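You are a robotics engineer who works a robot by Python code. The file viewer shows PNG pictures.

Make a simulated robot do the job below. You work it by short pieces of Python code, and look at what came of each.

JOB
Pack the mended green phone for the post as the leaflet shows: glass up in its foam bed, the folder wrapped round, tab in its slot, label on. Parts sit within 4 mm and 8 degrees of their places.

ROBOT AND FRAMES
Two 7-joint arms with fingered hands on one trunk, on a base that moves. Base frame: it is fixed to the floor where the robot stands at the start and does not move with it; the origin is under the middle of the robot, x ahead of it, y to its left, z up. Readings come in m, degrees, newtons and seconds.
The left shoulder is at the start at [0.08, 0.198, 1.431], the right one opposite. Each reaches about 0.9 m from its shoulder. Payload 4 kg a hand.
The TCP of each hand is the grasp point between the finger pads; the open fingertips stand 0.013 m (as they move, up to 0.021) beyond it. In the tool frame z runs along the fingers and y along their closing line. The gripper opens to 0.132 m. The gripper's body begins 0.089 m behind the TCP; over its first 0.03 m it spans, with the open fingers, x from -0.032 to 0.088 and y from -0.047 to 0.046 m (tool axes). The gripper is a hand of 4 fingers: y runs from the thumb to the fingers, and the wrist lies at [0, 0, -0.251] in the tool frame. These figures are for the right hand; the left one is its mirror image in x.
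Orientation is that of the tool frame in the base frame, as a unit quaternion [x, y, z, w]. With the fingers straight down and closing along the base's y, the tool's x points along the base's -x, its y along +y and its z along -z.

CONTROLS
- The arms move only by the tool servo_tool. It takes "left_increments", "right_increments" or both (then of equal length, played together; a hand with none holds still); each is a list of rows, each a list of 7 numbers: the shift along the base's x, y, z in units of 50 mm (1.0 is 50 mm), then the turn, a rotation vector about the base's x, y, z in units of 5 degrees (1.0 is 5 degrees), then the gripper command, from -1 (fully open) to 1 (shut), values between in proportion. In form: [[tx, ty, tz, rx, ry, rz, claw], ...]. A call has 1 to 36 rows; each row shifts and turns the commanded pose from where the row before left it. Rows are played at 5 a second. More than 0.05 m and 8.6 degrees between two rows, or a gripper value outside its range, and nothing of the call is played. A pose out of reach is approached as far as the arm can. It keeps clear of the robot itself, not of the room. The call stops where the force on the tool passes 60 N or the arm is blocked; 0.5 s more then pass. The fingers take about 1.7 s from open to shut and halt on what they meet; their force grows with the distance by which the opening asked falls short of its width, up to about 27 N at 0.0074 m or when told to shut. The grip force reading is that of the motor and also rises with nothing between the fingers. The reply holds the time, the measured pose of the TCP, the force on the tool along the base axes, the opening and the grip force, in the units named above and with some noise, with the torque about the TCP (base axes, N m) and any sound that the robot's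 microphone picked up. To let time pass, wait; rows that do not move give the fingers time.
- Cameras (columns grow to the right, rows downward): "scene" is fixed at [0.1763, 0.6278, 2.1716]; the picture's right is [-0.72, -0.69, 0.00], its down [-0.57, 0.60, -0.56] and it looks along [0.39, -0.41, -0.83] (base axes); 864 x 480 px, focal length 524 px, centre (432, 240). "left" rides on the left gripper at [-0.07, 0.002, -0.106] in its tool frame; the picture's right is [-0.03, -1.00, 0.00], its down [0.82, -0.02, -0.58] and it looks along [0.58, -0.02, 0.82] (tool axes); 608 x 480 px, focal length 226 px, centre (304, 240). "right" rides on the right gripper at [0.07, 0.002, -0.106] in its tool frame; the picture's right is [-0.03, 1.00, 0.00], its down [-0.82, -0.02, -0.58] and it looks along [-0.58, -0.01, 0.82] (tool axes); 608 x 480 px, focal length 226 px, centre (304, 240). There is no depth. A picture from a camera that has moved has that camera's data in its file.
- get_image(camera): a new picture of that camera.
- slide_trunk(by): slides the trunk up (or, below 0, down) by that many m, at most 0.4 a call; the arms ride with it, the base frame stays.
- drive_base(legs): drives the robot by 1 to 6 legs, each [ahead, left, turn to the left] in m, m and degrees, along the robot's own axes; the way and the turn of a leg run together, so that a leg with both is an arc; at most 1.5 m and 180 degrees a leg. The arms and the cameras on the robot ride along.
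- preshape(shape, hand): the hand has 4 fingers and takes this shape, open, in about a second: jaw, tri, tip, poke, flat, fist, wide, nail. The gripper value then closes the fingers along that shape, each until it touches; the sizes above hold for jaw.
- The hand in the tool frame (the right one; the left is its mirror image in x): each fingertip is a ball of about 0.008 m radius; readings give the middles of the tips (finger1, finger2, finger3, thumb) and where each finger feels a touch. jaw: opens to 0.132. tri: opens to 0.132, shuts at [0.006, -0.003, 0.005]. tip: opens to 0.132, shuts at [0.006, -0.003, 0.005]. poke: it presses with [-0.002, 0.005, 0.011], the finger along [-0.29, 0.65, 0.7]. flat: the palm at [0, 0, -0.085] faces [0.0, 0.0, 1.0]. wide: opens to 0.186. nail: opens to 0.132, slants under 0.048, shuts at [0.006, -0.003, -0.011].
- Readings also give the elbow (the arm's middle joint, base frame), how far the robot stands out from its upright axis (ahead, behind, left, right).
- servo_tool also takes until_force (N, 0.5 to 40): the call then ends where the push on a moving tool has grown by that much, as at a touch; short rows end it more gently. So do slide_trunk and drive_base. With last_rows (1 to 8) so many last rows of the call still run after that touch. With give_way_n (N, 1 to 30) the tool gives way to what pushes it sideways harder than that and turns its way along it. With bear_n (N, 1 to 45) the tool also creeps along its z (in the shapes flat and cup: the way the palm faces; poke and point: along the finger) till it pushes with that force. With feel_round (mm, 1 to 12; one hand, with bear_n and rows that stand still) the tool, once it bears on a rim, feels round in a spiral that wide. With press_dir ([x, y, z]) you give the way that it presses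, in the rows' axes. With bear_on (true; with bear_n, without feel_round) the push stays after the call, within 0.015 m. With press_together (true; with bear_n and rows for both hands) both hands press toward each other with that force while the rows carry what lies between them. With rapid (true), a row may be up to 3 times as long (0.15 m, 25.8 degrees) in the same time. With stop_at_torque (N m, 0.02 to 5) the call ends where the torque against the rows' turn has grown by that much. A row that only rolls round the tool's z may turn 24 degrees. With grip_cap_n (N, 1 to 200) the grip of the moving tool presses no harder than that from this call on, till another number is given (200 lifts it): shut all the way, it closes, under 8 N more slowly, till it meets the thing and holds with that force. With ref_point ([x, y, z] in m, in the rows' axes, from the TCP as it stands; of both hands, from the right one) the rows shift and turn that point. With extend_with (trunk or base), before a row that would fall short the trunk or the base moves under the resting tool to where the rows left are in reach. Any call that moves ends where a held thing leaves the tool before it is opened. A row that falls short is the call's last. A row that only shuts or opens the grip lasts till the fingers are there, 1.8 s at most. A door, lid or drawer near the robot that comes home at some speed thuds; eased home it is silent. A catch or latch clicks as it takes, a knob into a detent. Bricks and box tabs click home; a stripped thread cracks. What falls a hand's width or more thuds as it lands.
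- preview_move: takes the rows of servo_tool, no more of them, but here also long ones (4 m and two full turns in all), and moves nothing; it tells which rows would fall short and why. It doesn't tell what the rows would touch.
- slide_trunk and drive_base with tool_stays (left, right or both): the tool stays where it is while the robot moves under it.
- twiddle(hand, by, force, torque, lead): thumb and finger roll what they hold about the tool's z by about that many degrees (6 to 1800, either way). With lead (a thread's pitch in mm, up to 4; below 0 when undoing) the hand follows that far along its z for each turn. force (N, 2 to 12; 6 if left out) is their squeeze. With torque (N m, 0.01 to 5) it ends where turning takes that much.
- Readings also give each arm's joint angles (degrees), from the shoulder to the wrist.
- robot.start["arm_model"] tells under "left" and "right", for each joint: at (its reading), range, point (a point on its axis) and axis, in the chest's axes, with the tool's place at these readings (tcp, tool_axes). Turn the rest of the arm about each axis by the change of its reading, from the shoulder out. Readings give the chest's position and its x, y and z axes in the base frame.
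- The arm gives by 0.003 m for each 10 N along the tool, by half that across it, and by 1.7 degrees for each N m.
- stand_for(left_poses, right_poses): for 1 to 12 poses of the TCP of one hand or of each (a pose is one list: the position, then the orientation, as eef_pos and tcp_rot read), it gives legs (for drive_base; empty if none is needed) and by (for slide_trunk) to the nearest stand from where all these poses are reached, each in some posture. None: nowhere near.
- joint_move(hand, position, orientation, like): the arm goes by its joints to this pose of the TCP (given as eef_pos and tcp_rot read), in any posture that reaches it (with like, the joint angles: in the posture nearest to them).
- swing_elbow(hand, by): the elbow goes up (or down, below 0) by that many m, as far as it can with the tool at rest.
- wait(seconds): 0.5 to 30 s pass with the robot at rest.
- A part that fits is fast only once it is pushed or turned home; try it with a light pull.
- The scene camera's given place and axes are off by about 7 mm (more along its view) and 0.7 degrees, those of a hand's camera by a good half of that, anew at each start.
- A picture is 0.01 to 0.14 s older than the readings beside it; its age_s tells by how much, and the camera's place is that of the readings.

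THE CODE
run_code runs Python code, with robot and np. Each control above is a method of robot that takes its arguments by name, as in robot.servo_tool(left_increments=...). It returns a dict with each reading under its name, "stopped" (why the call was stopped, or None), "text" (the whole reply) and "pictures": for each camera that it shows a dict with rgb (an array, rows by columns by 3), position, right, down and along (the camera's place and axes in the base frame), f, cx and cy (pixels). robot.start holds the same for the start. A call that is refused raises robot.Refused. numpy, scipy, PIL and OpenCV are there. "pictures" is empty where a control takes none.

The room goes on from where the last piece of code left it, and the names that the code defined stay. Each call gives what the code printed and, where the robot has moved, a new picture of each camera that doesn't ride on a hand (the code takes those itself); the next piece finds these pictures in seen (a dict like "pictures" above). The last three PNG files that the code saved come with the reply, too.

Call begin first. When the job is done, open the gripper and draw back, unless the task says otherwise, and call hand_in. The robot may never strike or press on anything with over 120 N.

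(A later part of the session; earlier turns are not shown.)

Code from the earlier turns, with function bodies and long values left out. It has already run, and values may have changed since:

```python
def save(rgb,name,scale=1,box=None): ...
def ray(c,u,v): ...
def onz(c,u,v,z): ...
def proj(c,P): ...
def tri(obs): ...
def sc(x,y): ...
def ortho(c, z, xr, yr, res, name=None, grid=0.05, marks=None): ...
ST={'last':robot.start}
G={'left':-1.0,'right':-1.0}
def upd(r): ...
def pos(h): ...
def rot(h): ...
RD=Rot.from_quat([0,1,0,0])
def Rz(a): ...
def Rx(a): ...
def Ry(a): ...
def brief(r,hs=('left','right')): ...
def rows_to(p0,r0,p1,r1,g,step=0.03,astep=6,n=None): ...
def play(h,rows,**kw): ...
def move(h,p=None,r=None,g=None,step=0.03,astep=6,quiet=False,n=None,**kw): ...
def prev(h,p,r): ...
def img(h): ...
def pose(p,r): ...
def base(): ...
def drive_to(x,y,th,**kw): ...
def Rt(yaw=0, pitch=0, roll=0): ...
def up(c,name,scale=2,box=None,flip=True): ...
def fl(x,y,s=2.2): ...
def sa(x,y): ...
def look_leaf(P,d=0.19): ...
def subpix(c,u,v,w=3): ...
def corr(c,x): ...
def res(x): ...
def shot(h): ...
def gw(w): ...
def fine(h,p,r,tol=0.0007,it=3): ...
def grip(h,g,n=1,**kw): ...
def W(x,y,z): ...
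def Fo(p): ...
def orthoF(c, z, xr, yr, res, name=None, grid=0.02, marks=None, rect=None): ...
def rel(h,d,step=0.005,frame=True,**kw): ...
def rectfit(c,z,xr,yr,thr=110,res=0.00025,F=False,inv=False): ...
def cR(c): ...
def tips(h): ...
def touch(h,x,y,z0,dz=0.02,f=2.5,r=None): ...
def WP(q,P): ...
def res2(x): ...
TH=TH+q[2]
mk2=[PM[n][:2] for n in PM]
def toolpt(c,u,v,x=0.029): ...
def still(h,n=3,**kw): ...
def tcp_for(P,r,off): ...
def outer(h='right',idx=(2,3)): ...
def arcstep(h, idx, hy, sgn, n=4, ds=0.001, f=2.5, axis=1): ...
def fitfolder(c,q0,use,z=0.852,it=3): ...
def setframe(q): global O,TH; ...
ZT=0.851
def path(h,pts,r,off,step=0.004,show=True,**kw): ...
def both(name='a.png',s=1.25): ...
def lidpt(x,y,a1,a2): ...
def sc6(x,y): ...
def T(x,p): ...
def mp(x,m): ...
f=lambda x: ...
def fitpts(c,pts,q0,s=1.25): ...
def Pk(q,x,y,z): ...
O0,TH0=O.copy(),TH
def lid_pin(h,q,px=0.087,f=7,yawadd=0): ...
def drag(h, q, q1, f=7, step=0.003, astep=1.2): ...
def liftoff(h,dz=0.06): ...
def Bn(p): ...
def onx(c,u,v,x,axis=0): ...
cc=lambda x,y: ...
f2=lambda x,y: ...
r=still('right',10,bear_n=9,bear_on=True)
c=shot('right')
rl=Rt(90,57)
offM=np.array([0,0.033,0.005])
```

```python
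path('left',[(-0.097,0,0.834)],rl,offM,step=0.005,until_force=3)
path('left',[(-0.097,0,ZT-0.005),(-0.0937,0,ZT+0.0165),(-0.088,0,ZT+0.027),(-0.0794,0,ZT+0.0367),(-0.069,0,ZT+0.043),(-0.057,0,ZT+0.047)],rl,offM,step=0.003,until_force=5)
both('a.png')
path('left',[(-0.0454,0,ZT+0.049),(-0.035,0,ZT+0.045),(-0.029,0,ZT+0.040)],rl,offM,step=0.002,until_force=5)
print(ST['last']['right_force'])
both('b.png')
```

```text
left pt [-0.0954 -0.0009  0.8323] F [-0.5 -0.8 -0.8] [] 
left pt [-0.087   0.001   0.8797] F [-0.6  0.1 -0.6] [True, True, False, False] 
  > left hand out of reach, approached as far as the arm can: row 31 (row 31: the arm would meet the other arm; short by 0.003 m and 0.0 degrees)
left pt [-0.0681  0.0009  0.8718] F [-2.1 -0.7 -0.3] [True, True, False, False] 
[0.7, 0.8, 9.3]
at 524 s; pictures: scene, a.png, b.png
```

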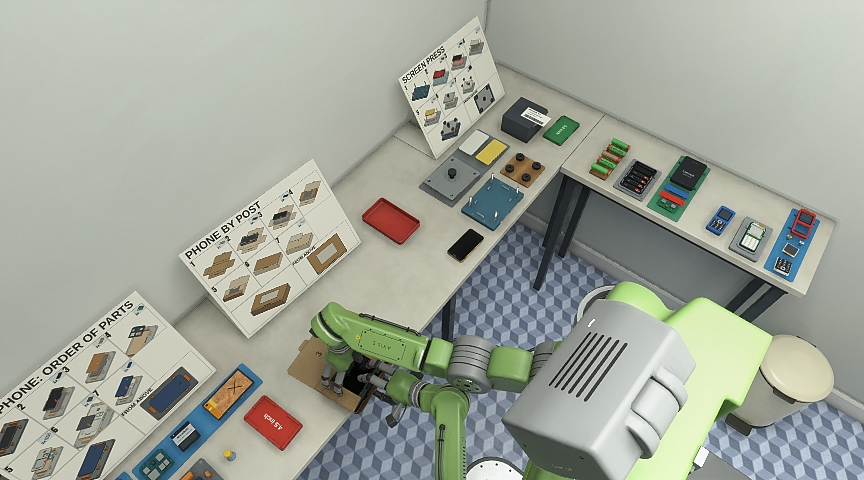

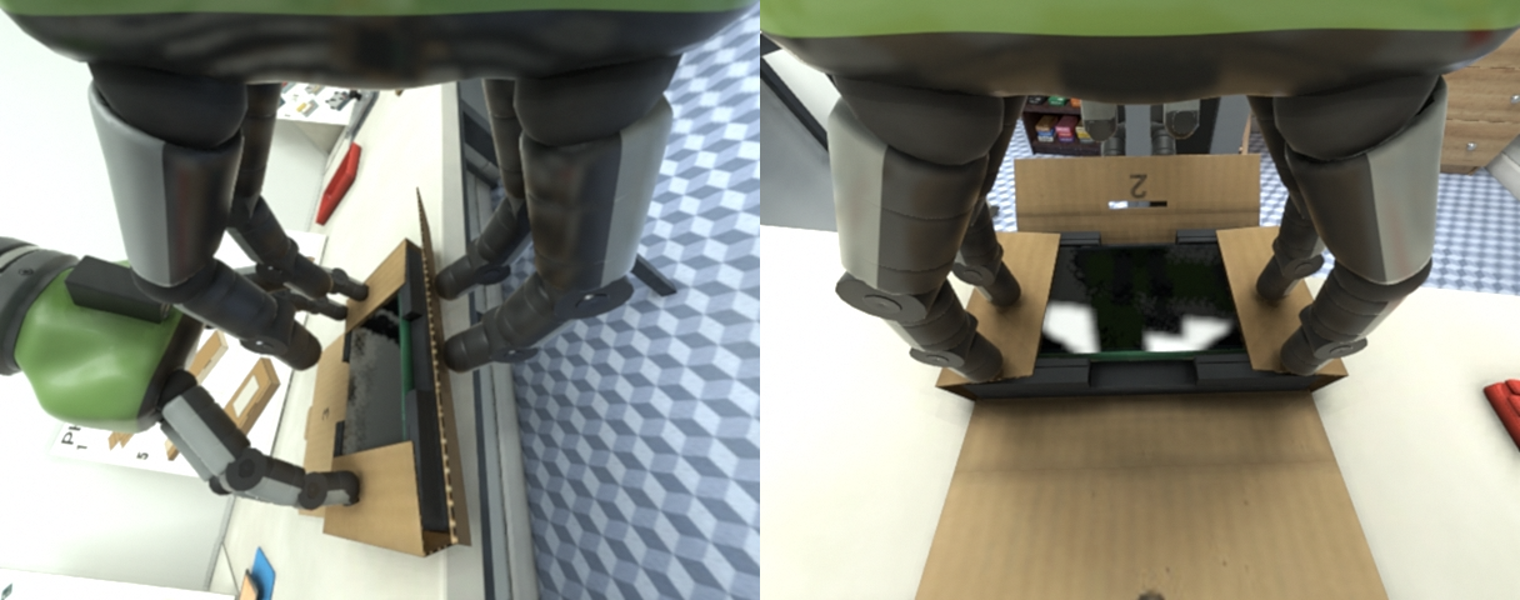

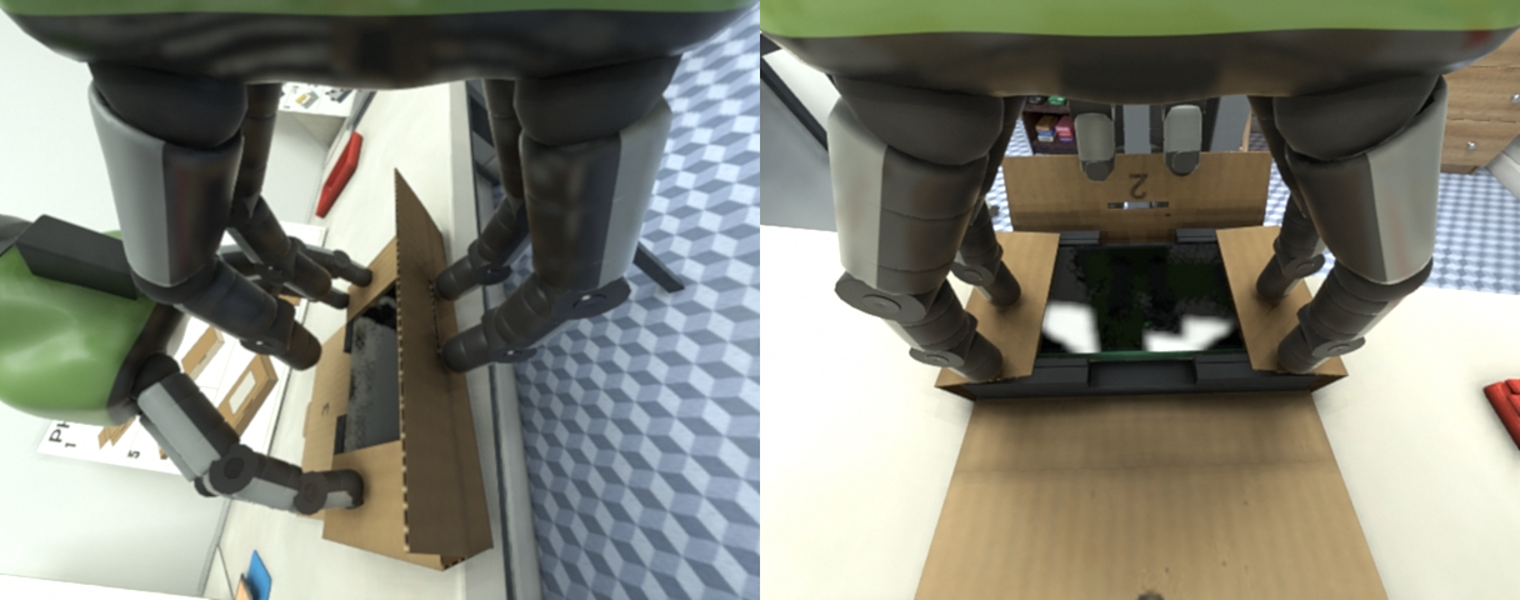

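```python
print(ST['last']['text'])
def pv(h,P,r,off,step=0.006):
    rows=rows_to(pos(h),rot(h),tcp_for(W(*P),r,off),r,G[h],step,4)
    x=robot.preview_move(**{h+'_increments':[[float(a) for a in w] for w in rows]}); print(len(rows),x['text'].split('\n')[0][:400])
for P in [(-0.068,0,0.89),(-0.057,0,0.898),(-0.03,0,0.89)]:
    for nm,r_ in dict(same=rl,p70=Rt(90,70),p80=Rt(90,80),yaw=Rz(-20)*Rt(90,60)).items():
        print(P,nm,end=': '); pv('left',P,r_,offM)
```

```text
t: 523.9
left_eef_pos: [0.5886, 0.407, 0.9022]
left_tcp_rot: [0.694, -0.538, 0.29, -0.381]
left_force: [-1.9, -1.2, -0.3]
left_moment: [-0.09, 0.07, 0.02]
left_grip_width: 0.0499
left_grip_force: 0.1
left_shape: jaw
left_fingertips: [[-0.0183, 0.0334, 0.0065], [0.0182, 0.0348, 0.0056], [0.0177, -0.0339, 0.0051], [-0.0183, -0.0325, 0.0046]]
left_touch: [[-0.0173, 0.0276, 0.0088], [0.0181, 0.0267, 0.009], -, -]
left_joint angles: [-52.3, -11.5, 14.5, 95.4, 103.9, 85.3, 41.8]
left_elbow: [0.1761, 0.5795, 1.0339]
right_eef_pos: [0.6625, 0.4239, 0.887]
right_tcp_rot: [0.992, 0.126, 0.002, 0.0]
right_force: [0.7, 0.8, 9.3]
right_still pressing with: 9
right_moment: [-0.07, 0.13, 0.01]
right_grip_width: 0.1148
right_grip_force: 0.1
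right_shape: wide
right_fingertips: [[0.0178, 0.066, 0.0052], [-0.0172, 0.0657, 0.0048], [-0.0176, -0.0658, 0.0047], [0.0183, -0.066, 0.0051]]
right_touch: [-, [-0.0194, 0.0706, 0.0133], [-0.0192, -0.0711, 0.0116], -]
right_joint angles: [-21.7, 16.5, 39.8, 40.8, 139.2, 119.6, -118.4]
right_elbow: [0.3869, 0.287, 1.1375]
left joints allow a turn about the tool's z of: [220.0, -130.0]
trunk travel left (down, up): [-0.775, 0.065]
robot x, y, heading: [0.1101, 0.3829, 4.9]
stands out: [0.655, 0.275, 0.302, 0.286]
chest position: [0.1068, 0.3832, 1.3613]
chest axes: [[0.9961, 0.0887, -0.0008], [-0.0887, 0.9961, -0.0001], [0.0008, 0.0002, 1.0]]
(-0.068, 0, 0.89) same: 4 left hand would fall short: row 2, 3, 4 (row 2: the arm would meet the other arm; short by 0.003 m and 0.0 degrees; the last pose is in reach with the trunk moved by 0.05 m; with extend_with the robot looks for a place from which the rows are in reach)
(-0.068, 0, 0.89) p70: 4 every row is in reach
(-0.068, 0, 0.89) p80: 6 every row is in reach
(-0.068, 0, 0.89) yaw: 6 every row is in reach
(-0.057, 0, 0.898) same: 5 left hand would fall short: row 2, 3, 4, 5 (row 2: the arm would meet the other arm; short by 0.004 m and 0.0 degrees; the last pose is in reach with the trunk moved by 0.05 m; with extend_with the robot looks for a place from which the rows are in reach)
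(-0.057, 0, 0.898) p70: 5 every row is in reach
(-0.057, 0, 0.898) p80: 6 every row is in reach
(-0.057, 0, 0.898) yaw: 6 every row is in reach
(-0.03, 0, 0.89) same: 8 left hand would fall short: row 8 (row 8: the arm would meet the other arm; short by 0.006 m and 0.0 degrees; the last pose is in reach with the trunk moved by 0.05 m; with extend_with the robot looks for a place from which the rows are in reach)
(-0.03, 0, 0.89) p70: 7 every row is in reach
(-0.03, 0, 0.89) p80: 6 every row is in reach
(-0.03, 0, 0.89) yaw: 7 every row is in reach
at 524 s; pictures: scene
```

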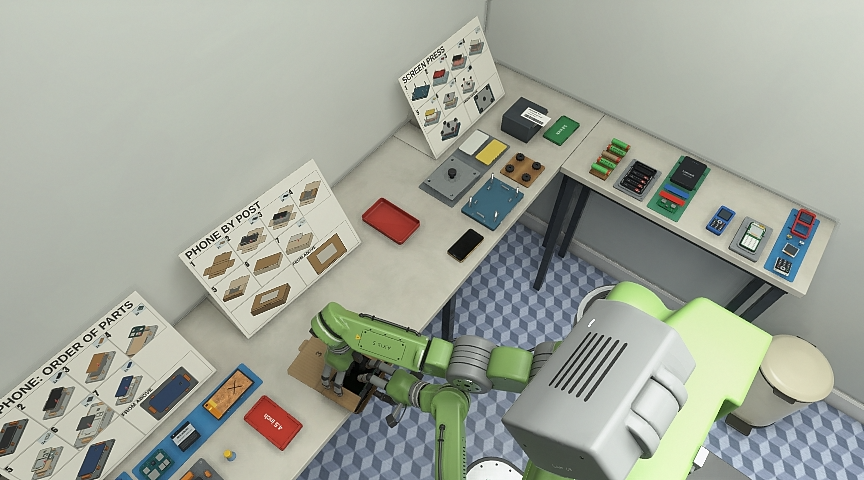

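```python
def play(h,rows,**kw):
    r=None
    for i in range(0,len(rows),36):
        r=upd(robot.servo_tool(**{h+'_increments':[[float(x) for x in w] for w in rows[i:i+36]]},**kw))
        if r['stopped'] or 'out of reach' in r['text']: break
    return r
rl=Rz(-20)*Rt(90,58); off1=np.array([-0.018,0.033,0.005])
path('left',[(-0.073,0.018,ZT+0.026),(-0.069,0.016,ZT+0.041)],rl,off1,step=0.003,until_force=5)
path('left',[(-0.057,0.016,ZT+0.047),(-0.0454,0.016,ZT+0.049)],rl,off1,step=0.003,until_force=5)
both('a.png')
path('left',[(-0.035,0.016,ZT+0.045),(-0.028,0.016,ZT+0.039)],rl,off1,step=0.002,until_force=5)
print(ST['last']['right_force'])
both('b.png')
```

```text
left pt [-0.07    0.0154  0.89  ] F [-0.9 -0.3 -2.9] [True, False, False, False] 
left pt [-0.053   0.0169  0.8989] F [-2.2  0.9 -7. ] [True, False, False, False] stopped in row 10 (left hand): the force on the tool changed by as much as was asked; the commanded pose now lies on the row's line, as far along as the tool got
  > stopped in row 10 (left hand): the force on the tool changed by as much as was asked; the commanded pose now lies on the row's line, as far along as the tool got
left pt [-0.0494  0.0158  0.8973] F [-3.7  1.3 -6.4] [True, False, False, False] stopped in row 4 (left hand): the force on the tool changed by as much as was asked; the commanded pose now lies on the row's line, as far along as the tool got
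  > stopped in row 4 (left hand): the force on the tool changed by as much as was asked; the commanded pose now lies on the row's line, as far along as the tool got
[3.3, 1.7, 8.9]
at 530 s; pictures: scene, a.png, b.png
```

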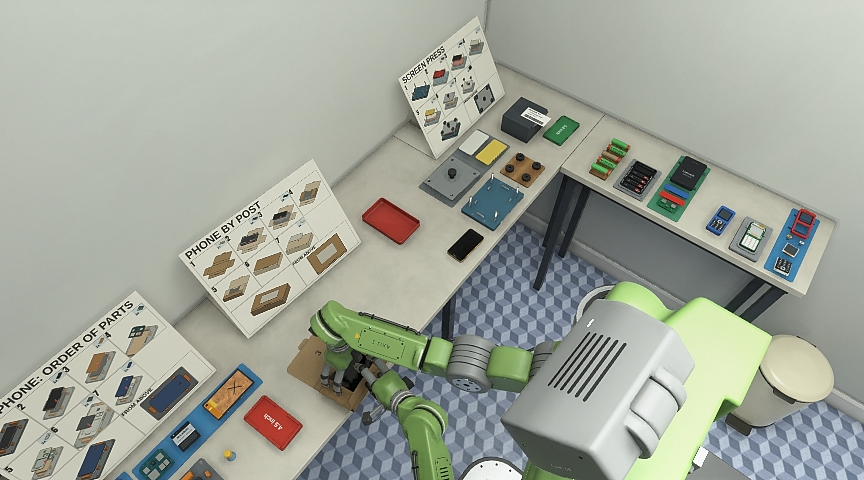

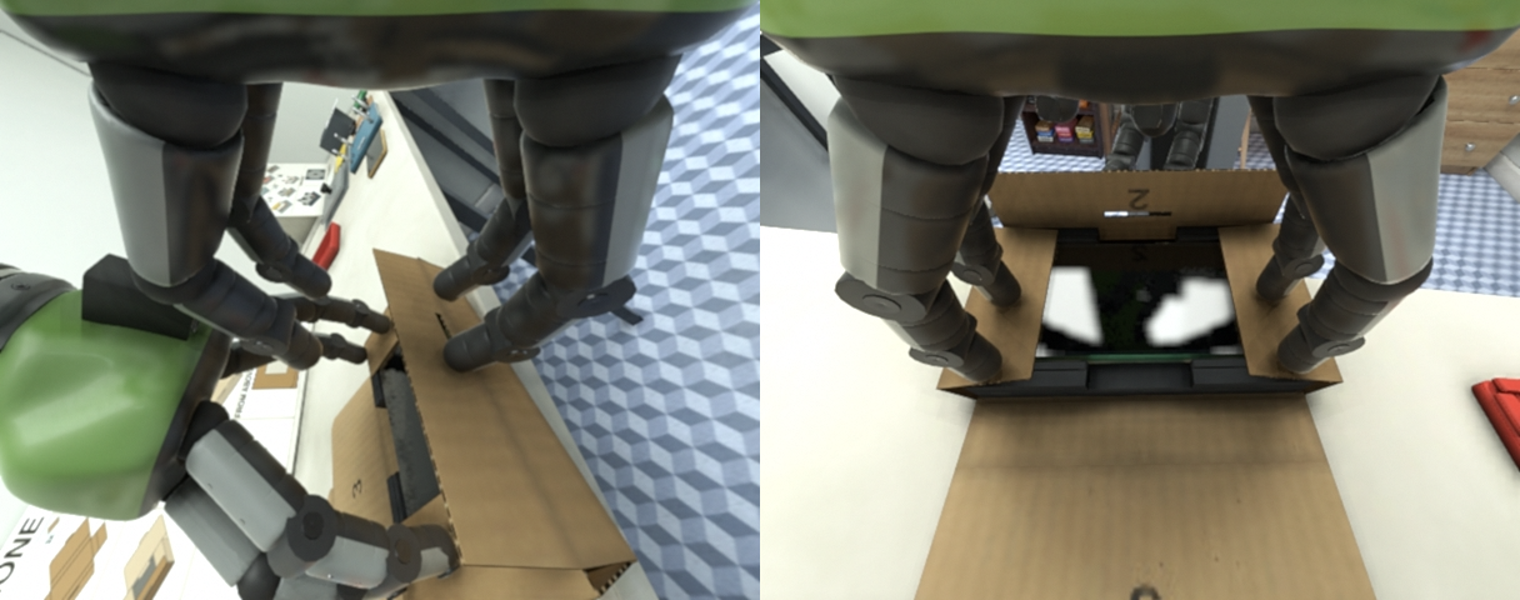

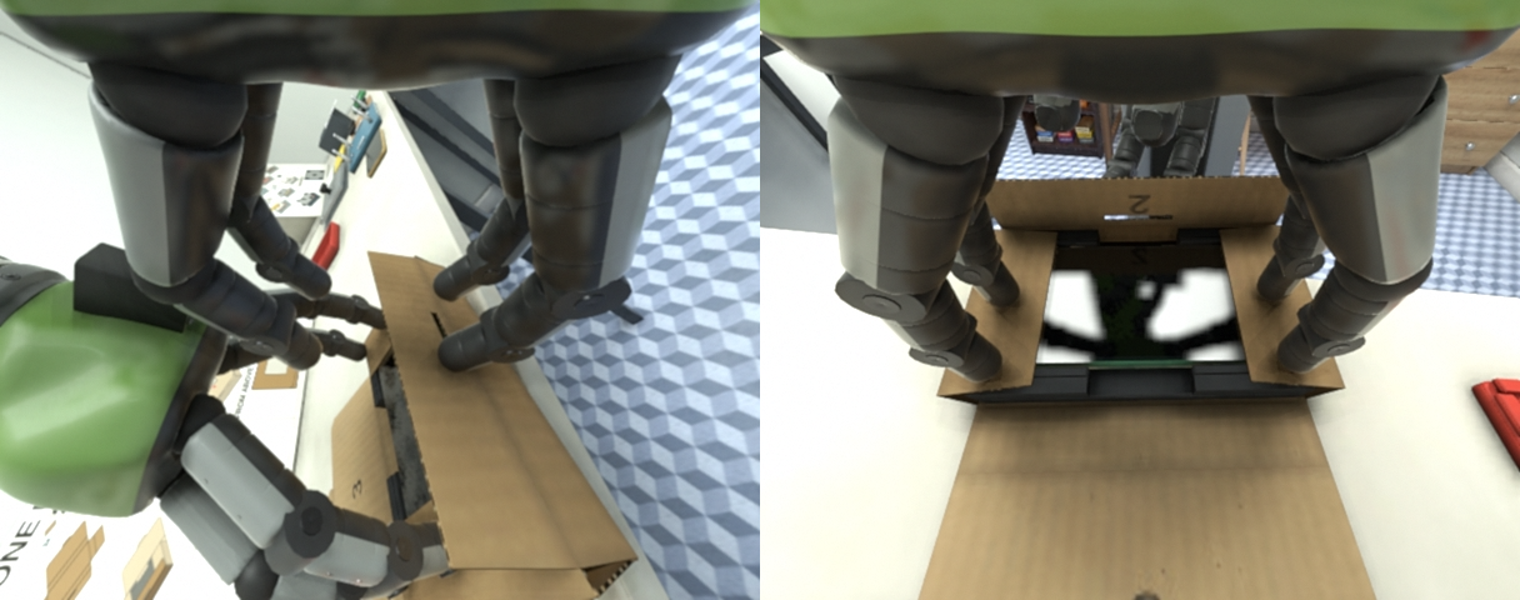

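```python
path('left',[(-0.052,0.016,ZT+0.040)],rl,off1,step=0.0015)
print(ST['last']['right_force'],ST['last'].get('left_touch'))
path('left',[(-0.060,0.016,ZT+0.040)],rl,off1,step=0.0015)
print(ST['last']['right_force'],tips('right'))
both('b.png')
c=shot('right'); orthoF(c,0.852,(-0.0,0.12),(-0.13,0.13),0.00025,'a.png',marks=mk2);
```

```text
left pt [-0.0501  0.0148  0.8946] F [-2.9 -0.4 -4.6] [True, False, False, False] 
[1.0, 2.0, 6.1] [[-0.0199, 0.0311, 0.013], None, None, None]
left pt [-0.0613  0.0173  0.8891] F [ 1.6 -1.3 -4.2] [True, False, False, False] 
[0.0, 0.4, 9.9] [[ 0.0405 -0.0673  0.8831]
 [ 0.0047 -0.068   0.8829]
 [ 0.005   0.064   0.8838]
 [ 0.0413  0.0647  0.8831]]
at 534 s; pictures: scene, b.png, a.png
```

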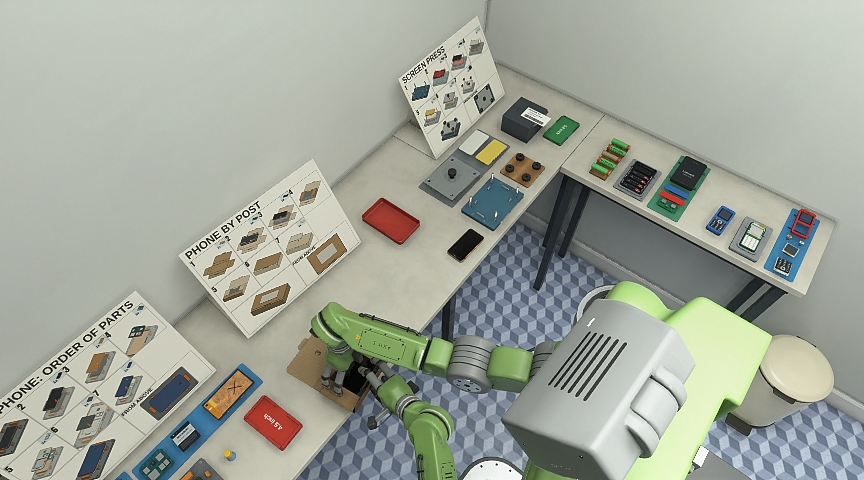

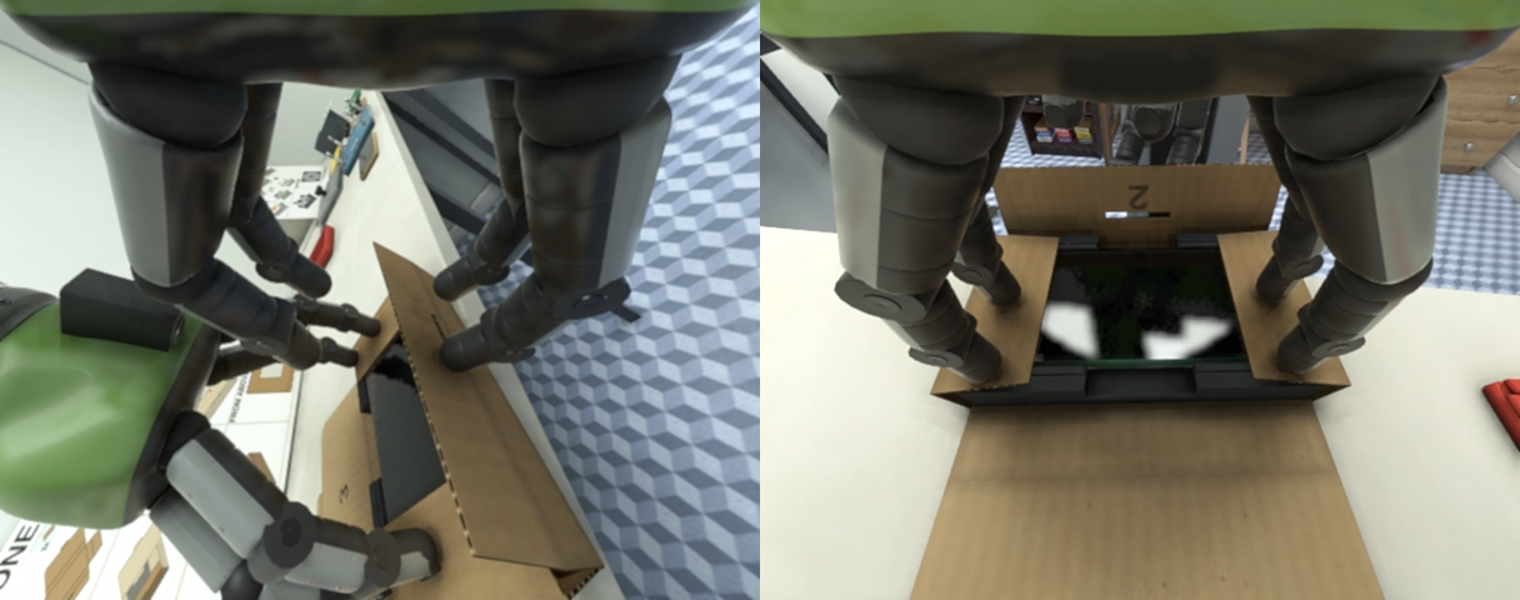

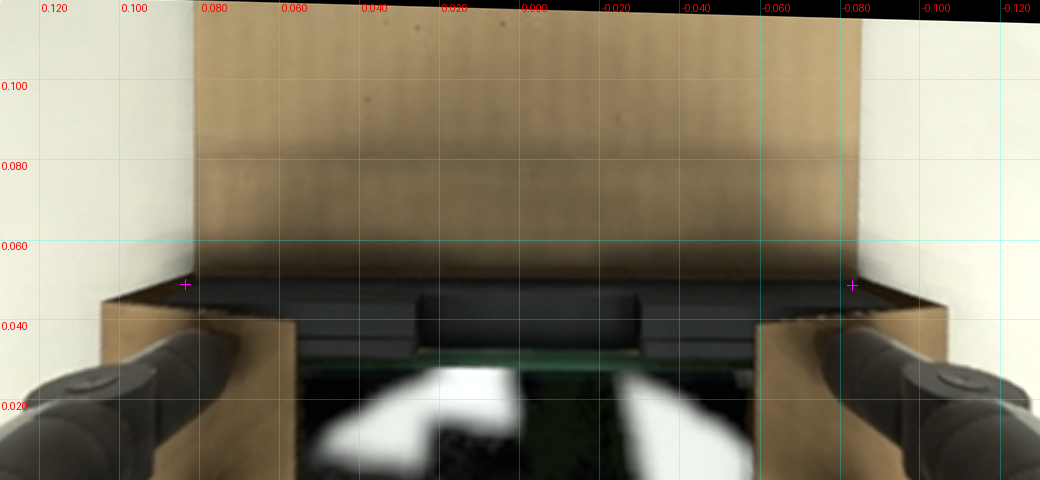

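```python
path('left',[(-0.062,0.0165,ZT+0.033)],rl,off1,step=0.001)
path('left',[(-0.072,0.0175,ZT+0.030)],rl,off1,step=0.002,until_force=4)
path('left',[(-0.085,0.02,ZT+0.027)],rl,off1,step=0.002,until_force=4)
print(ST['last']['right_force'],tips('right'))
both('b.png')
```

```text
left pt [-0.0618  0.0176  0.8859] F [ 0.1 -0.4 -0.1] [True, False, False, False] 
left pt [-0.0709  0.0174  0.882 ] F [-0.4  0.1  0. ] [] 
left pt [-0.0854  0.0203  0.8771] F [ 0.8  0.4 -0.1] [] 
[-0.9, -0.4, 9.3] [[ 0.0405 -0.0673  0.8831]
 [ 0.0047 -0.068   0.8829]
 [ 0.005   0.064   0.8836]
 [ 0.0426  0.0649  0.8827]]
at 539 s; pictures: scene, b.png
```

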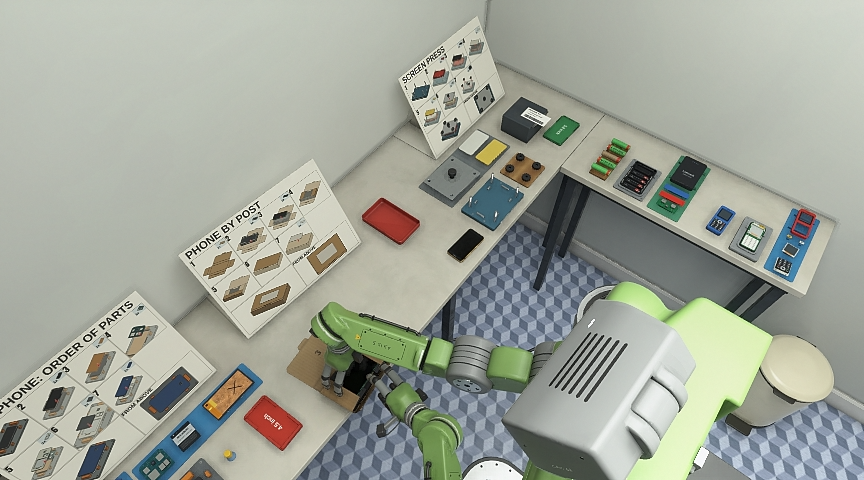

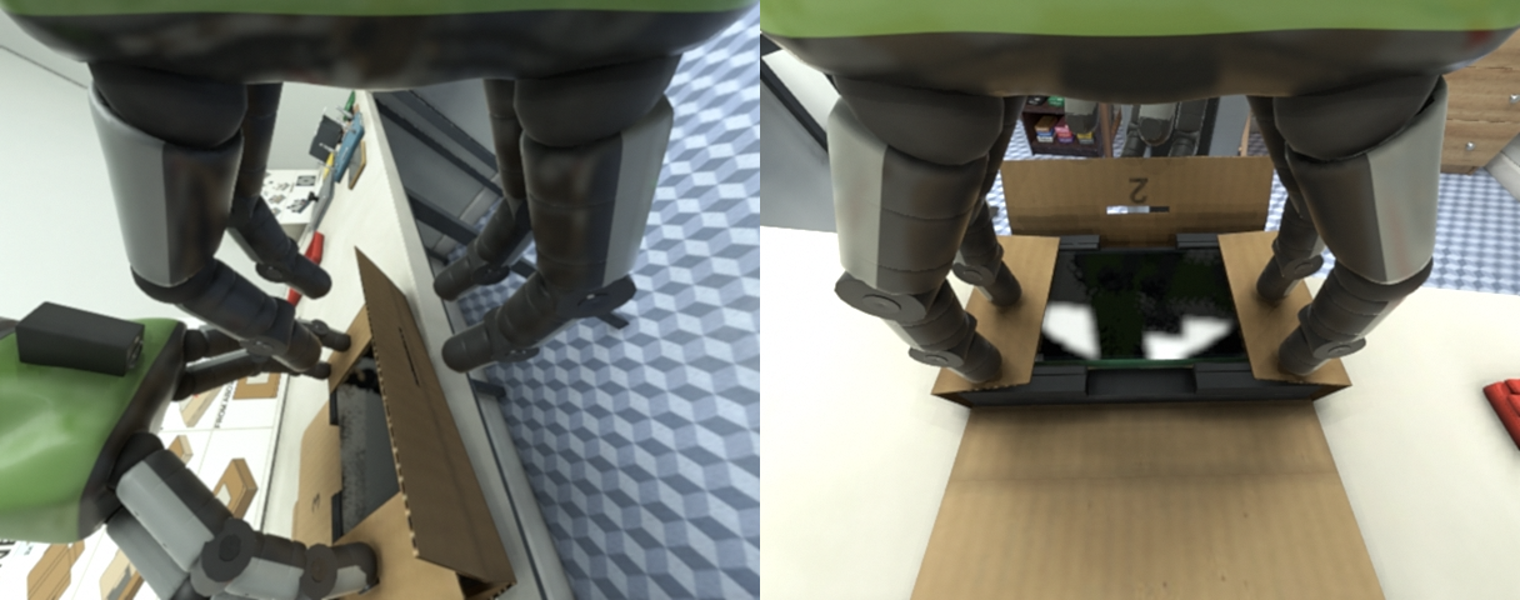

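```python
setframe([0.0025,-0.001,0])
path('left',[(-0.085,0.029,ZT+0.048),(-0.057,0.029,ZT+0.049),(-0.0454,0.029,ZT+0.050)],rl,off1,step=0.003,until_force=5)
path('left',[(-0.035,0.029,ZT+0.046),(-0.028,0.029,ZT+0.040)],rl,off1,step=0.002,until_force=5)
print(ST['last']['right_force'])
both('b.png')
```

```text
frame [0.6441 0.4196 0.    ] 14.501595986368208
left pt [-0.0468  0.0281  0.9003] F [-3.2  1.1  1. ] [True, False, False, False] 
left pt [-0.0284  0.0292  0.8928] F [-4.6 -2.   2.8] [True, False, False, True] 
[2.8, 1.1, 10.0]
at 547 s; pictures: scene, b.png
```

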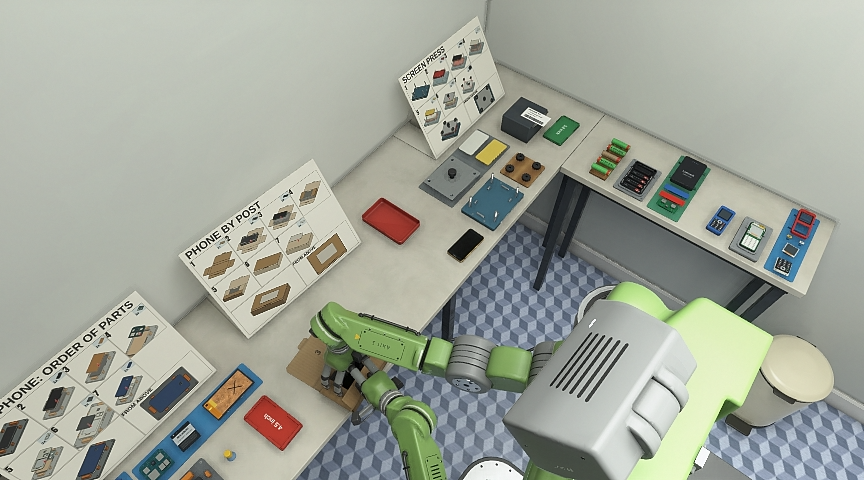

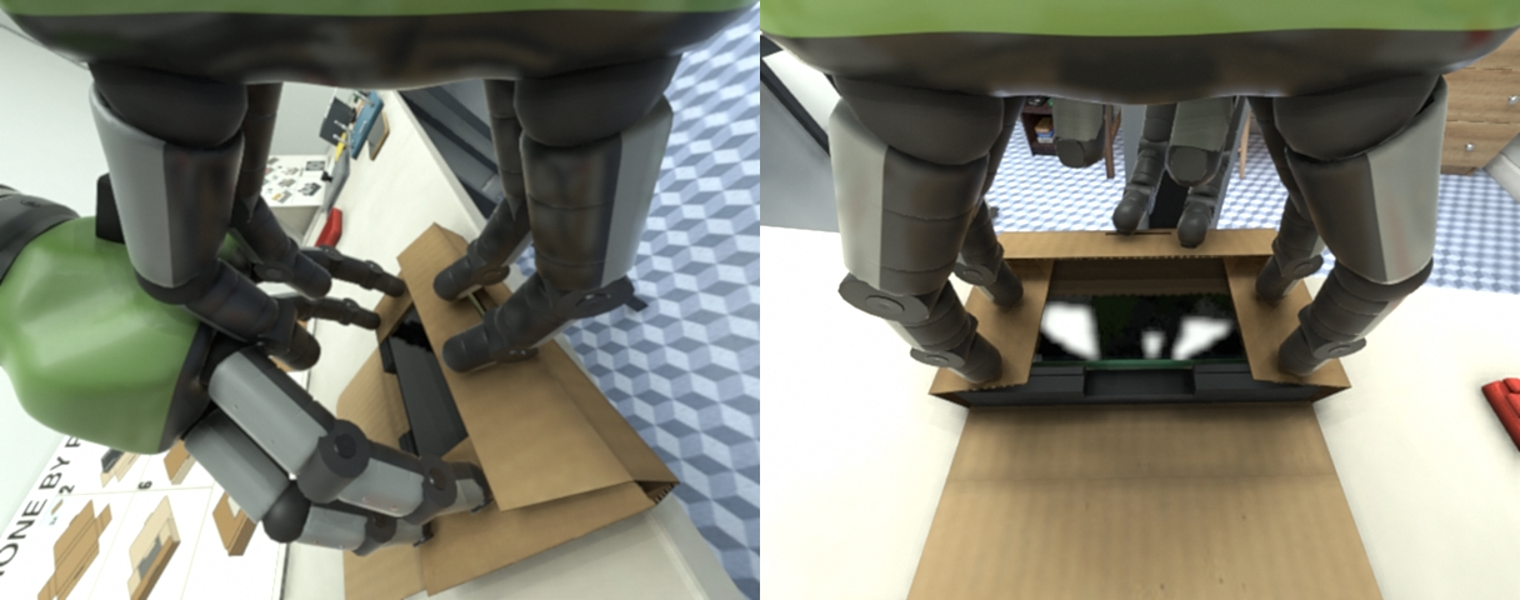

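```python
path('left',[(-0.031,0.028,ZT+0.038),(-0.031,0.028,ZT+0.030)],rl,off1,step=0.001,until_force=4)
r=still('left',6,bear_n=6,press_dir=[0,0,-1]); print(tips('left'),r['left_force'],r.get('left_touch'),r['right_force'])
both('b.png')
```

```text
left pt [-0.0297  0.0286  0.8895] F [1.2 0.6 3.6] [True, False, False, False] stopped in row 8 (left hand): the force on the tool changed by as much as was asked (hand on the other arm); the commanded pose now lies on the row's line, as far along as the tool got
  > stopped in row 8 (left hand): the force on the tool changed by as much as was asked (hand on the other arm); the commanded pose now lies on the row's line, as far along as the tool got
[[-0.0299  0.0281  0.8884]
 [-0.0414 -0.0059  0.888 ]
 [-0.0085 -0.0173  0.9457]
 [ 0.003   0.0163  0.9446]] [-1.4, -0.1, 6.7] [[-0.0192, 0.052, -0.0044], None, None, None] [-0.3, 1.1, 8.5]
at 551 s; pictures: scene, b.png
```

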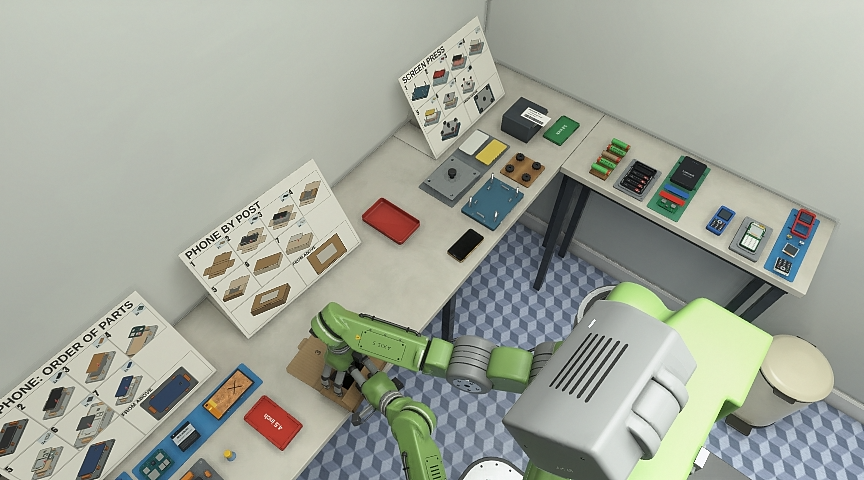

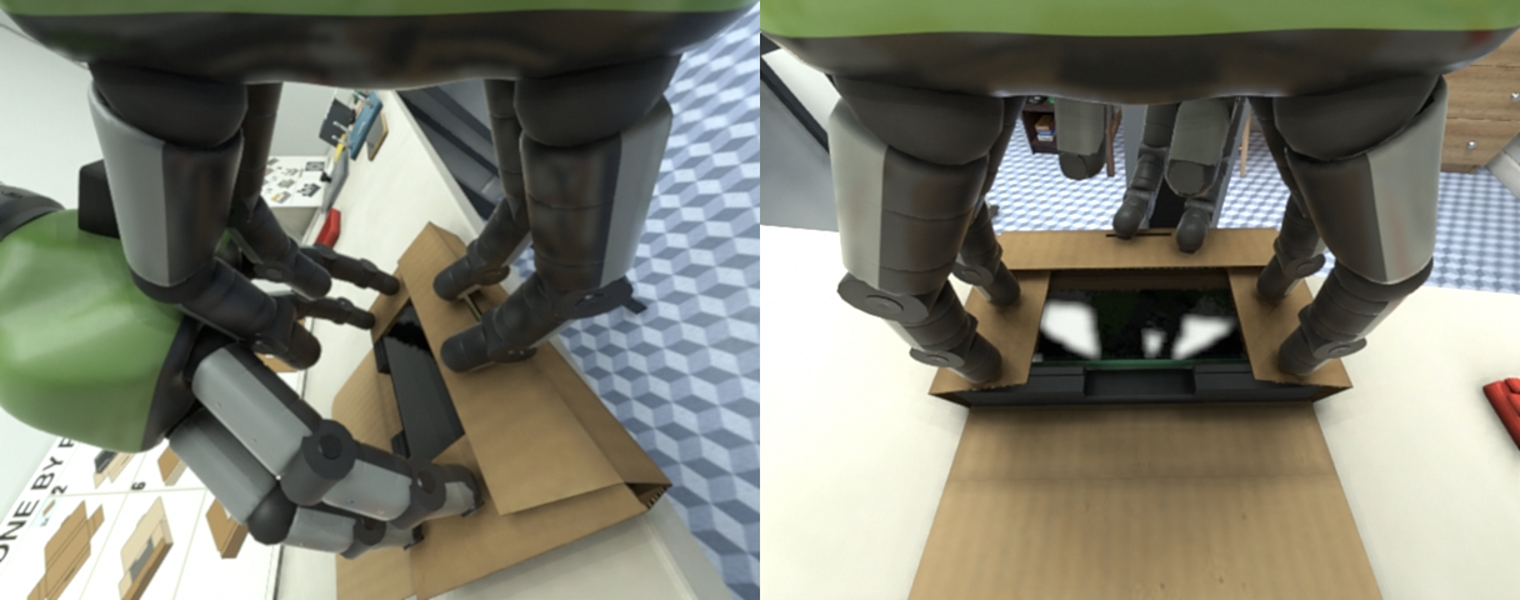

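```python
path('left',[(-0.036,0.029,ZT+0.042),(-0.055,0.032,ZT+0.048),(-0.09,0.04,ZT+0.05),(-0.13,0.10,ZT+0.05)],rl,off1,step=0.004)
move('left',W(-0.1,0.22,0.96),Rz(-10)*Rt(90,45),step=0.02)
both('a.png')
rel('right',[0,0,0.03],step=0.003)
rel('right',[0,0,0.05],step=0.012)
upd(robot.wait(seconds=1))
both('b.png')
```

```text
left pt [-0.1269  0.0999  0.8967] F [-0.6  0.7  0. ] [] 
left [0.4898 0.6055 0.9613] rpy [-44.9  -0.   94.2] F [0.3, -0.5, -0.5] w 0.0484 gf 0.1
  > left joints allow a turn about the tool's z of: [150.0, -190.0]
right Fo [0.0194 0.0012 0.9123] F [-0.7, 0.7, 0.2] 
right Fo [0.019  0.0003 0.963 ] F [-0.1, 0.3, 0.3]
at 566 s; pictures: scene, a.png, b.png
```

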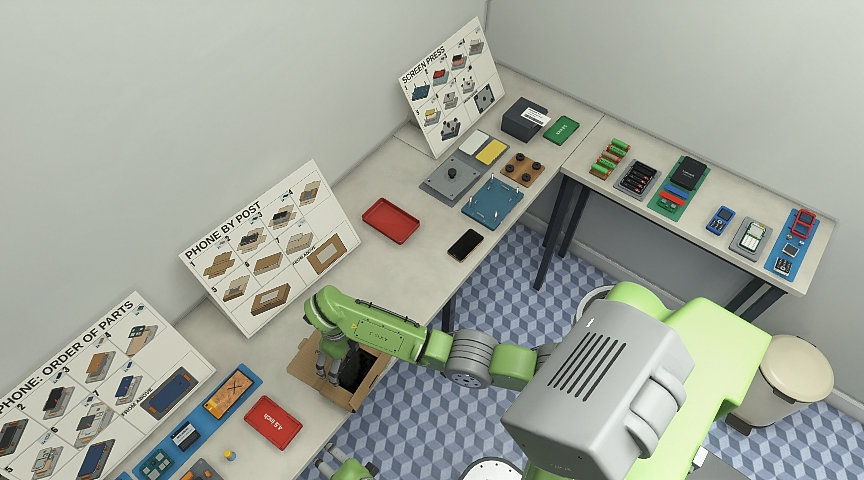

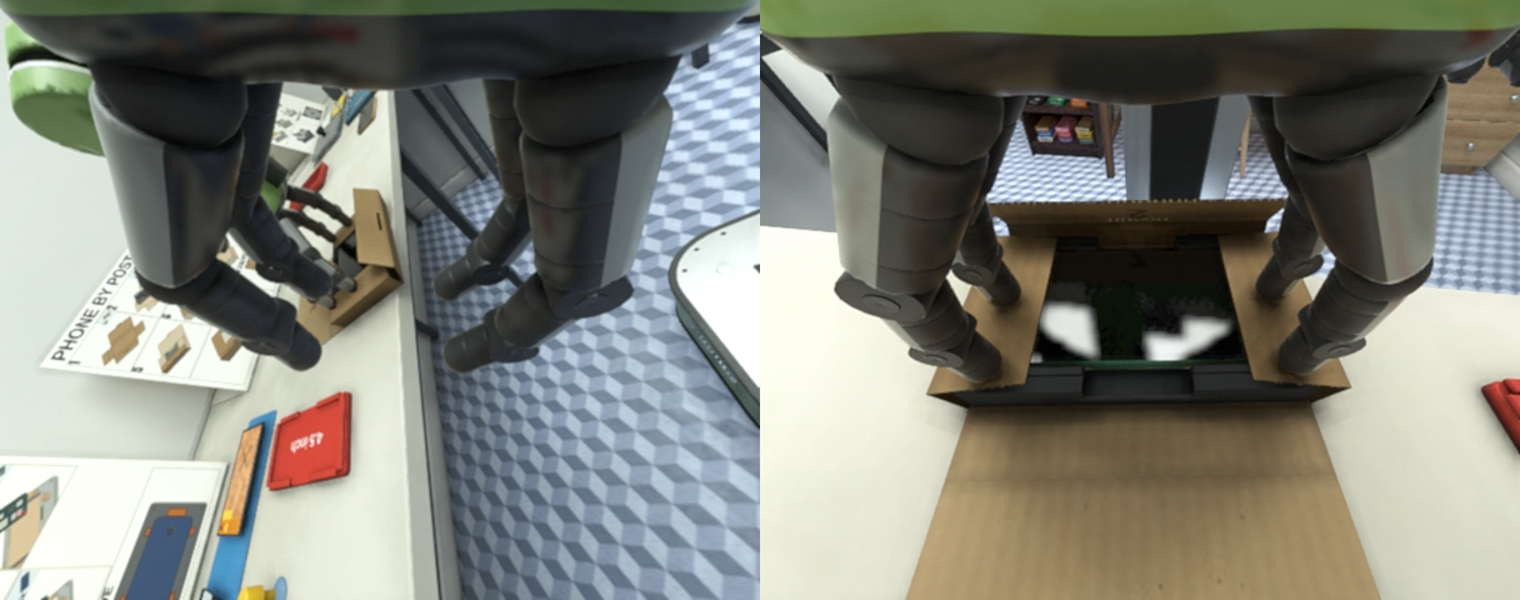

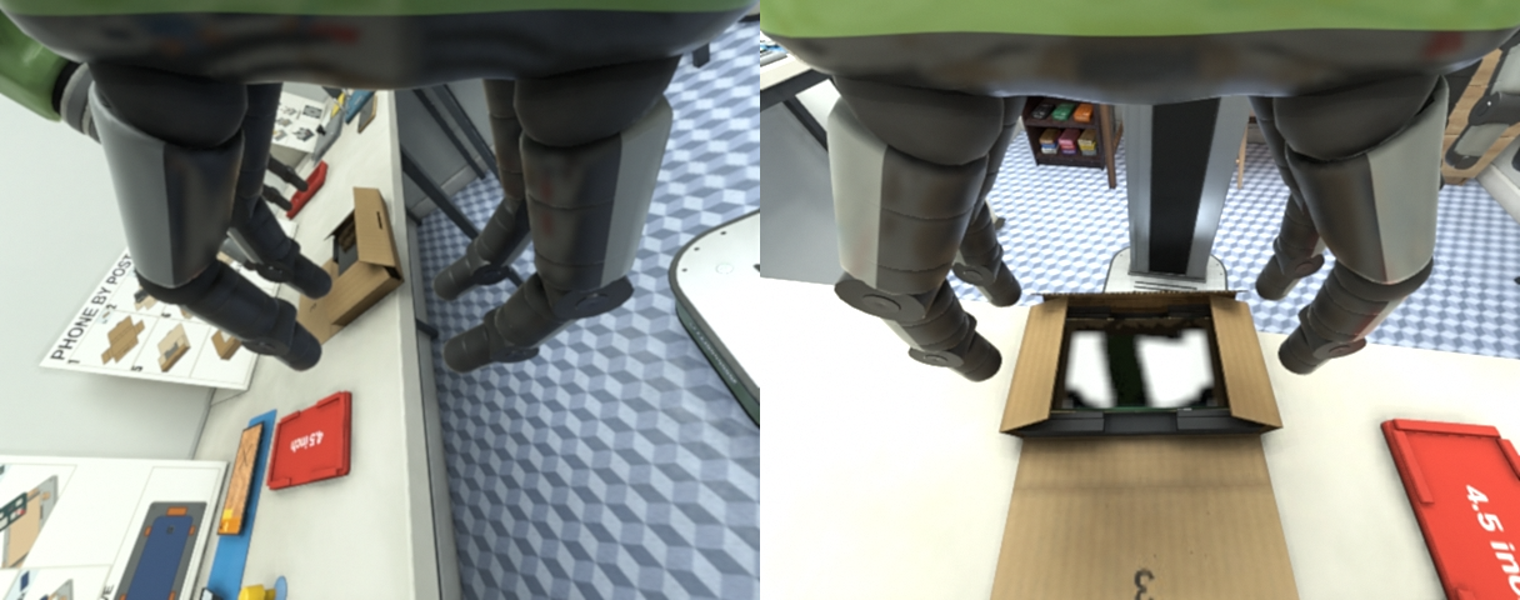

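```python
def BW(x,y,z): return O0+Rz(TH0).apply([x,y,z])
move('left',BW(-0.08,0.27,1.0),Rz(TH0-TH)*Rt(90,30),step=0.02,quiet=True)
move('right',W(0.06,0,0.97),Rt(90,0),astep=8,quiet=True)
move('right',W(0.095,0,0.96),Rt(0,0),astep=8,quiet=True)
G['right']=1-2*0.136/0.186; still('right',2)
def lid_pin(h,q,px=0.095,f=10):
    r=Rz(TH+q[2])*RD
    move(h,WP(q,[px,0,0.93]),r,step=0.02,quiet=True)
    fine(h,WP(q,[px,0,0.88]),r,it=2)
    move(h,WP(q,[px,0,0.871]),r,step=0.004,until_force=3,quiet=True)
    play(h,[[0,0,-0.001/0.05,0,0,0,G[h]]]*15,until_force=2.5)
    res=still(h,5,bear_n=f); print(tips(h),res[h+'_force'],res.get(h+'_touch'))
lid_pin('right',[0,0,0])
tc=Fo(BW(0.052,-0.05,0)); qa=np.array([tc[0],tc[1],15.0]); print(qa)
drag('right',np.zeros(3),qa,f=10)
c=shot('right'); up(c,'a.png',1.5)
qb=np.array([tc[0],tc[1],45.0]); drag('right',qa,qb,f=10,astep=1.5)
c=shot('right'); up(c,'b.png',1.5)
```

```text
left [0.4953 0.6259 0.9699] rpy [-41.3   0.1  94. ] F [-0.9, 0.1, -0.9] w 0.0483 gf 0.1
STOPPED: stopped in row 3 (left hand): the arm was blocked (arm near the robot's body); the commanded pose is now the measured one
  > left joints allow a turn about the tool's z of: [140.0, -200.0]
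  > stops so far: 1
  > stopped in row 3 (left hand): the arm was blocked (arm near the robot's body); the commanded pose is now the measured one
right [0.7357 0.4429 0.88  ] rpy [ 0.2 -0.1 14.7] F [0.0, 0.4, 0.5] w 0.1333 gf 0.1
  > right joints allow a turn about the tool's z of: [100.0, -240.0]
  > stops so far: 1
[[ 0.0774  0.0744  0.8573]
 [ 0.1138  0.0744  0.8579]
 [ 0.1132 -0.0789  0.8578]
 [ 0.0771 -0.0774  0.8573]] [-2.2, -0.7, 9.9] [[0.018, 0.0758, 0.0093], [-0.0171, 0.0767, 0.0094], [-0.0188, -0.0778, 0.0111], [0.0181, -0.0761, 0.0101]]
[ 0.0206 -0.0428 15.    ]
right [0.7531 0.4339 0.8619] rpy [-0.  -0.1 25.3] F [-1.8, 2.9, 9.5] w 0.1346 gf 0.0
  > right hand out of reach, approached as far as the arm can: row 13 (row 13: the arm is stretched; short by 0.001 m and 1.0 degrees)
  > right joints allow a turn about the tool's z of: [20.0, -10.0]
  > stops so far: 1
right [0.7185 0.4655 0.8612] rpy [-0.2 -0.3 55.3] F [1.5, -1.0, 9.8] w 0.1331 gf 0.1
  > right joints allow a turn about the tool's z of: [140.0, -200.0]
  > stops so far: 1
at 591 s; pictures: scene, a.png, b.png
```

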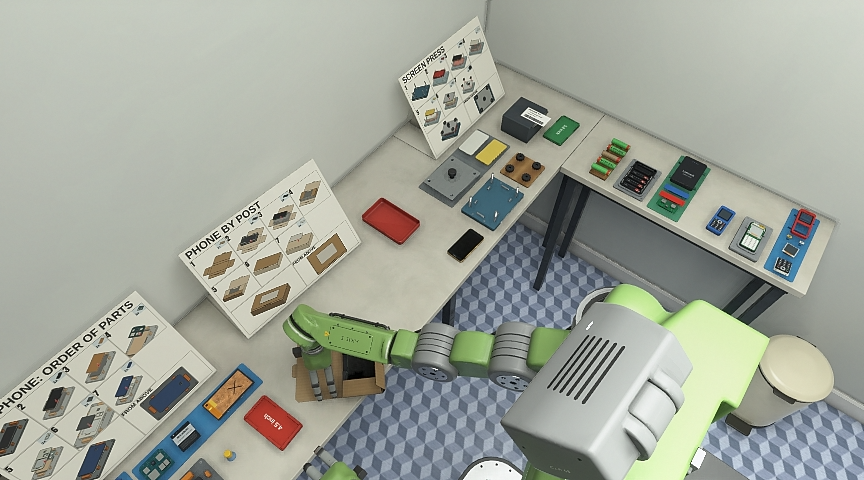

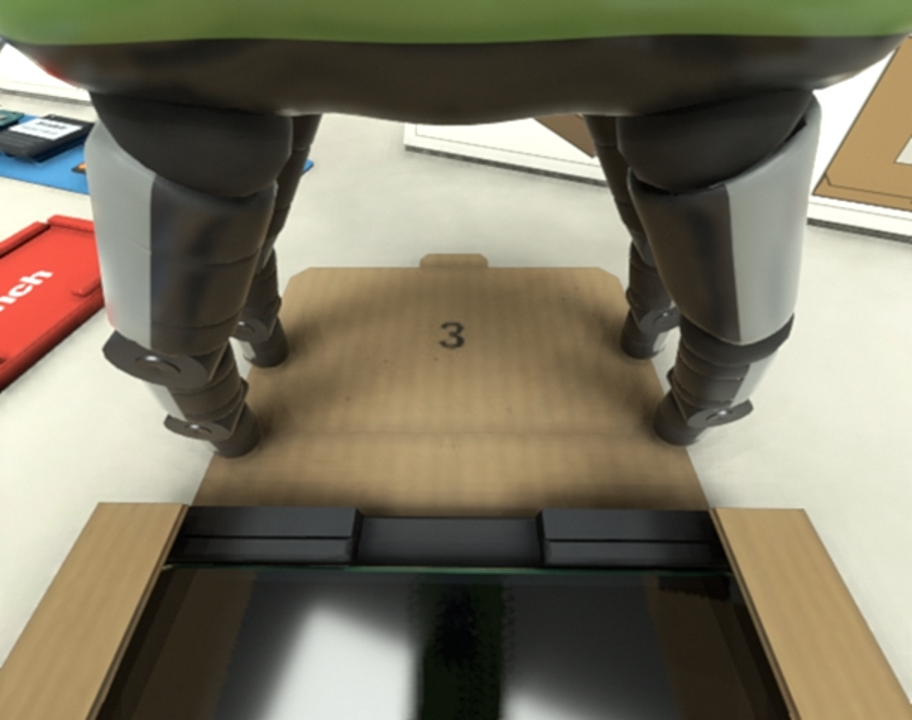

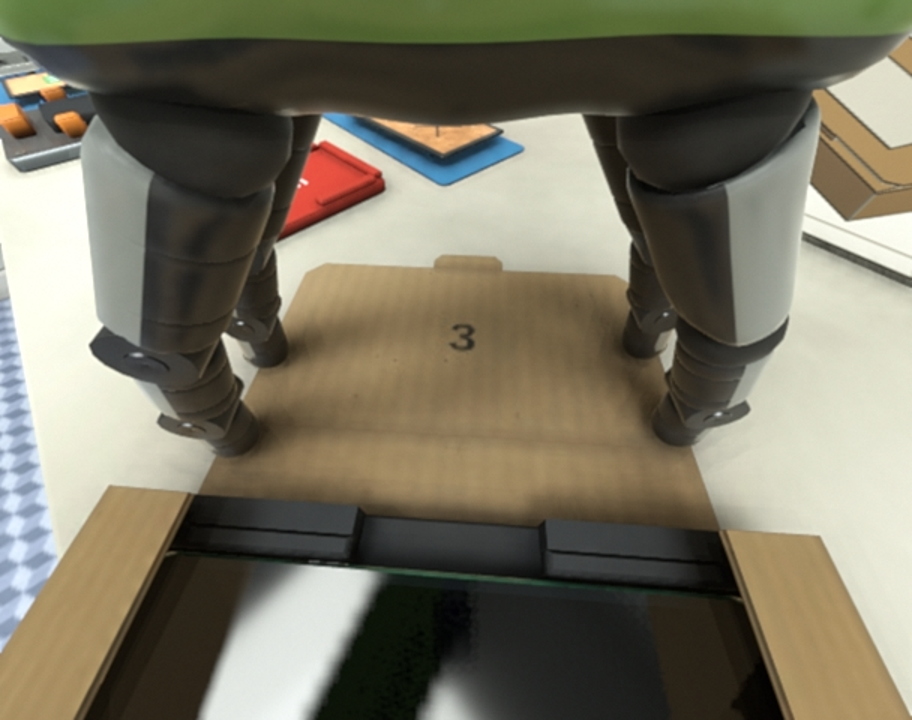

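```python
liftoff('right',0.08)
print(ST['last']['left_joint angles'],ST['last']['left_elbow'])
move('left',BW(-0.05,0.27,0.97),Rz(TH0-TH)*Rt(90,30),step=0.015)
print(ST['last']['left_joint angles'],ST['last']['left_elbow'])
rq=rot('right'); move('right',pos('right')+rq.apply([0.05,0,-0.02]),quiet=True)
upd(robot.wait(seconds=0.5)); c=D7=shot('right'); up(c,'a.png',2)
```

```text
right Fo [0.0812 0.0259 0.8638] F [0.9, 0.6, 2.6] 
right Fo [0.0807 0.0267 0.9412] F [-0.3, -0.7, -0.4] 
[4.8, -45.6, 30.2, 129.8, 158.8, 86.8, -30.7] [0.0417, 0.5637, 1.0655]
left [0.4992 0.6305 0.9708] rpy [-41.   -0.1  94.2] F [0.8, -0.1, 0.8] w 0.0483 gf 0.1
STOPPED: stopped in row 2 (left hand): the arm was blocked (arm near the robot's body); the commanded pose is now the measured one
  > left joints allow a turn about the tool's z of: [140.0, -160.0]
  > stops so far: 2
  > stopped in row 2 (left hand): the arm was blocked (arm near the robot's body); the commanded pose is now the measured one
[5.9, -44.3, 31.1, 129.7, 158.1, 90.2, -33.0] [0.0478, 0.5648, 1.0576]
at 597 s; pictures: scene, a.png
```

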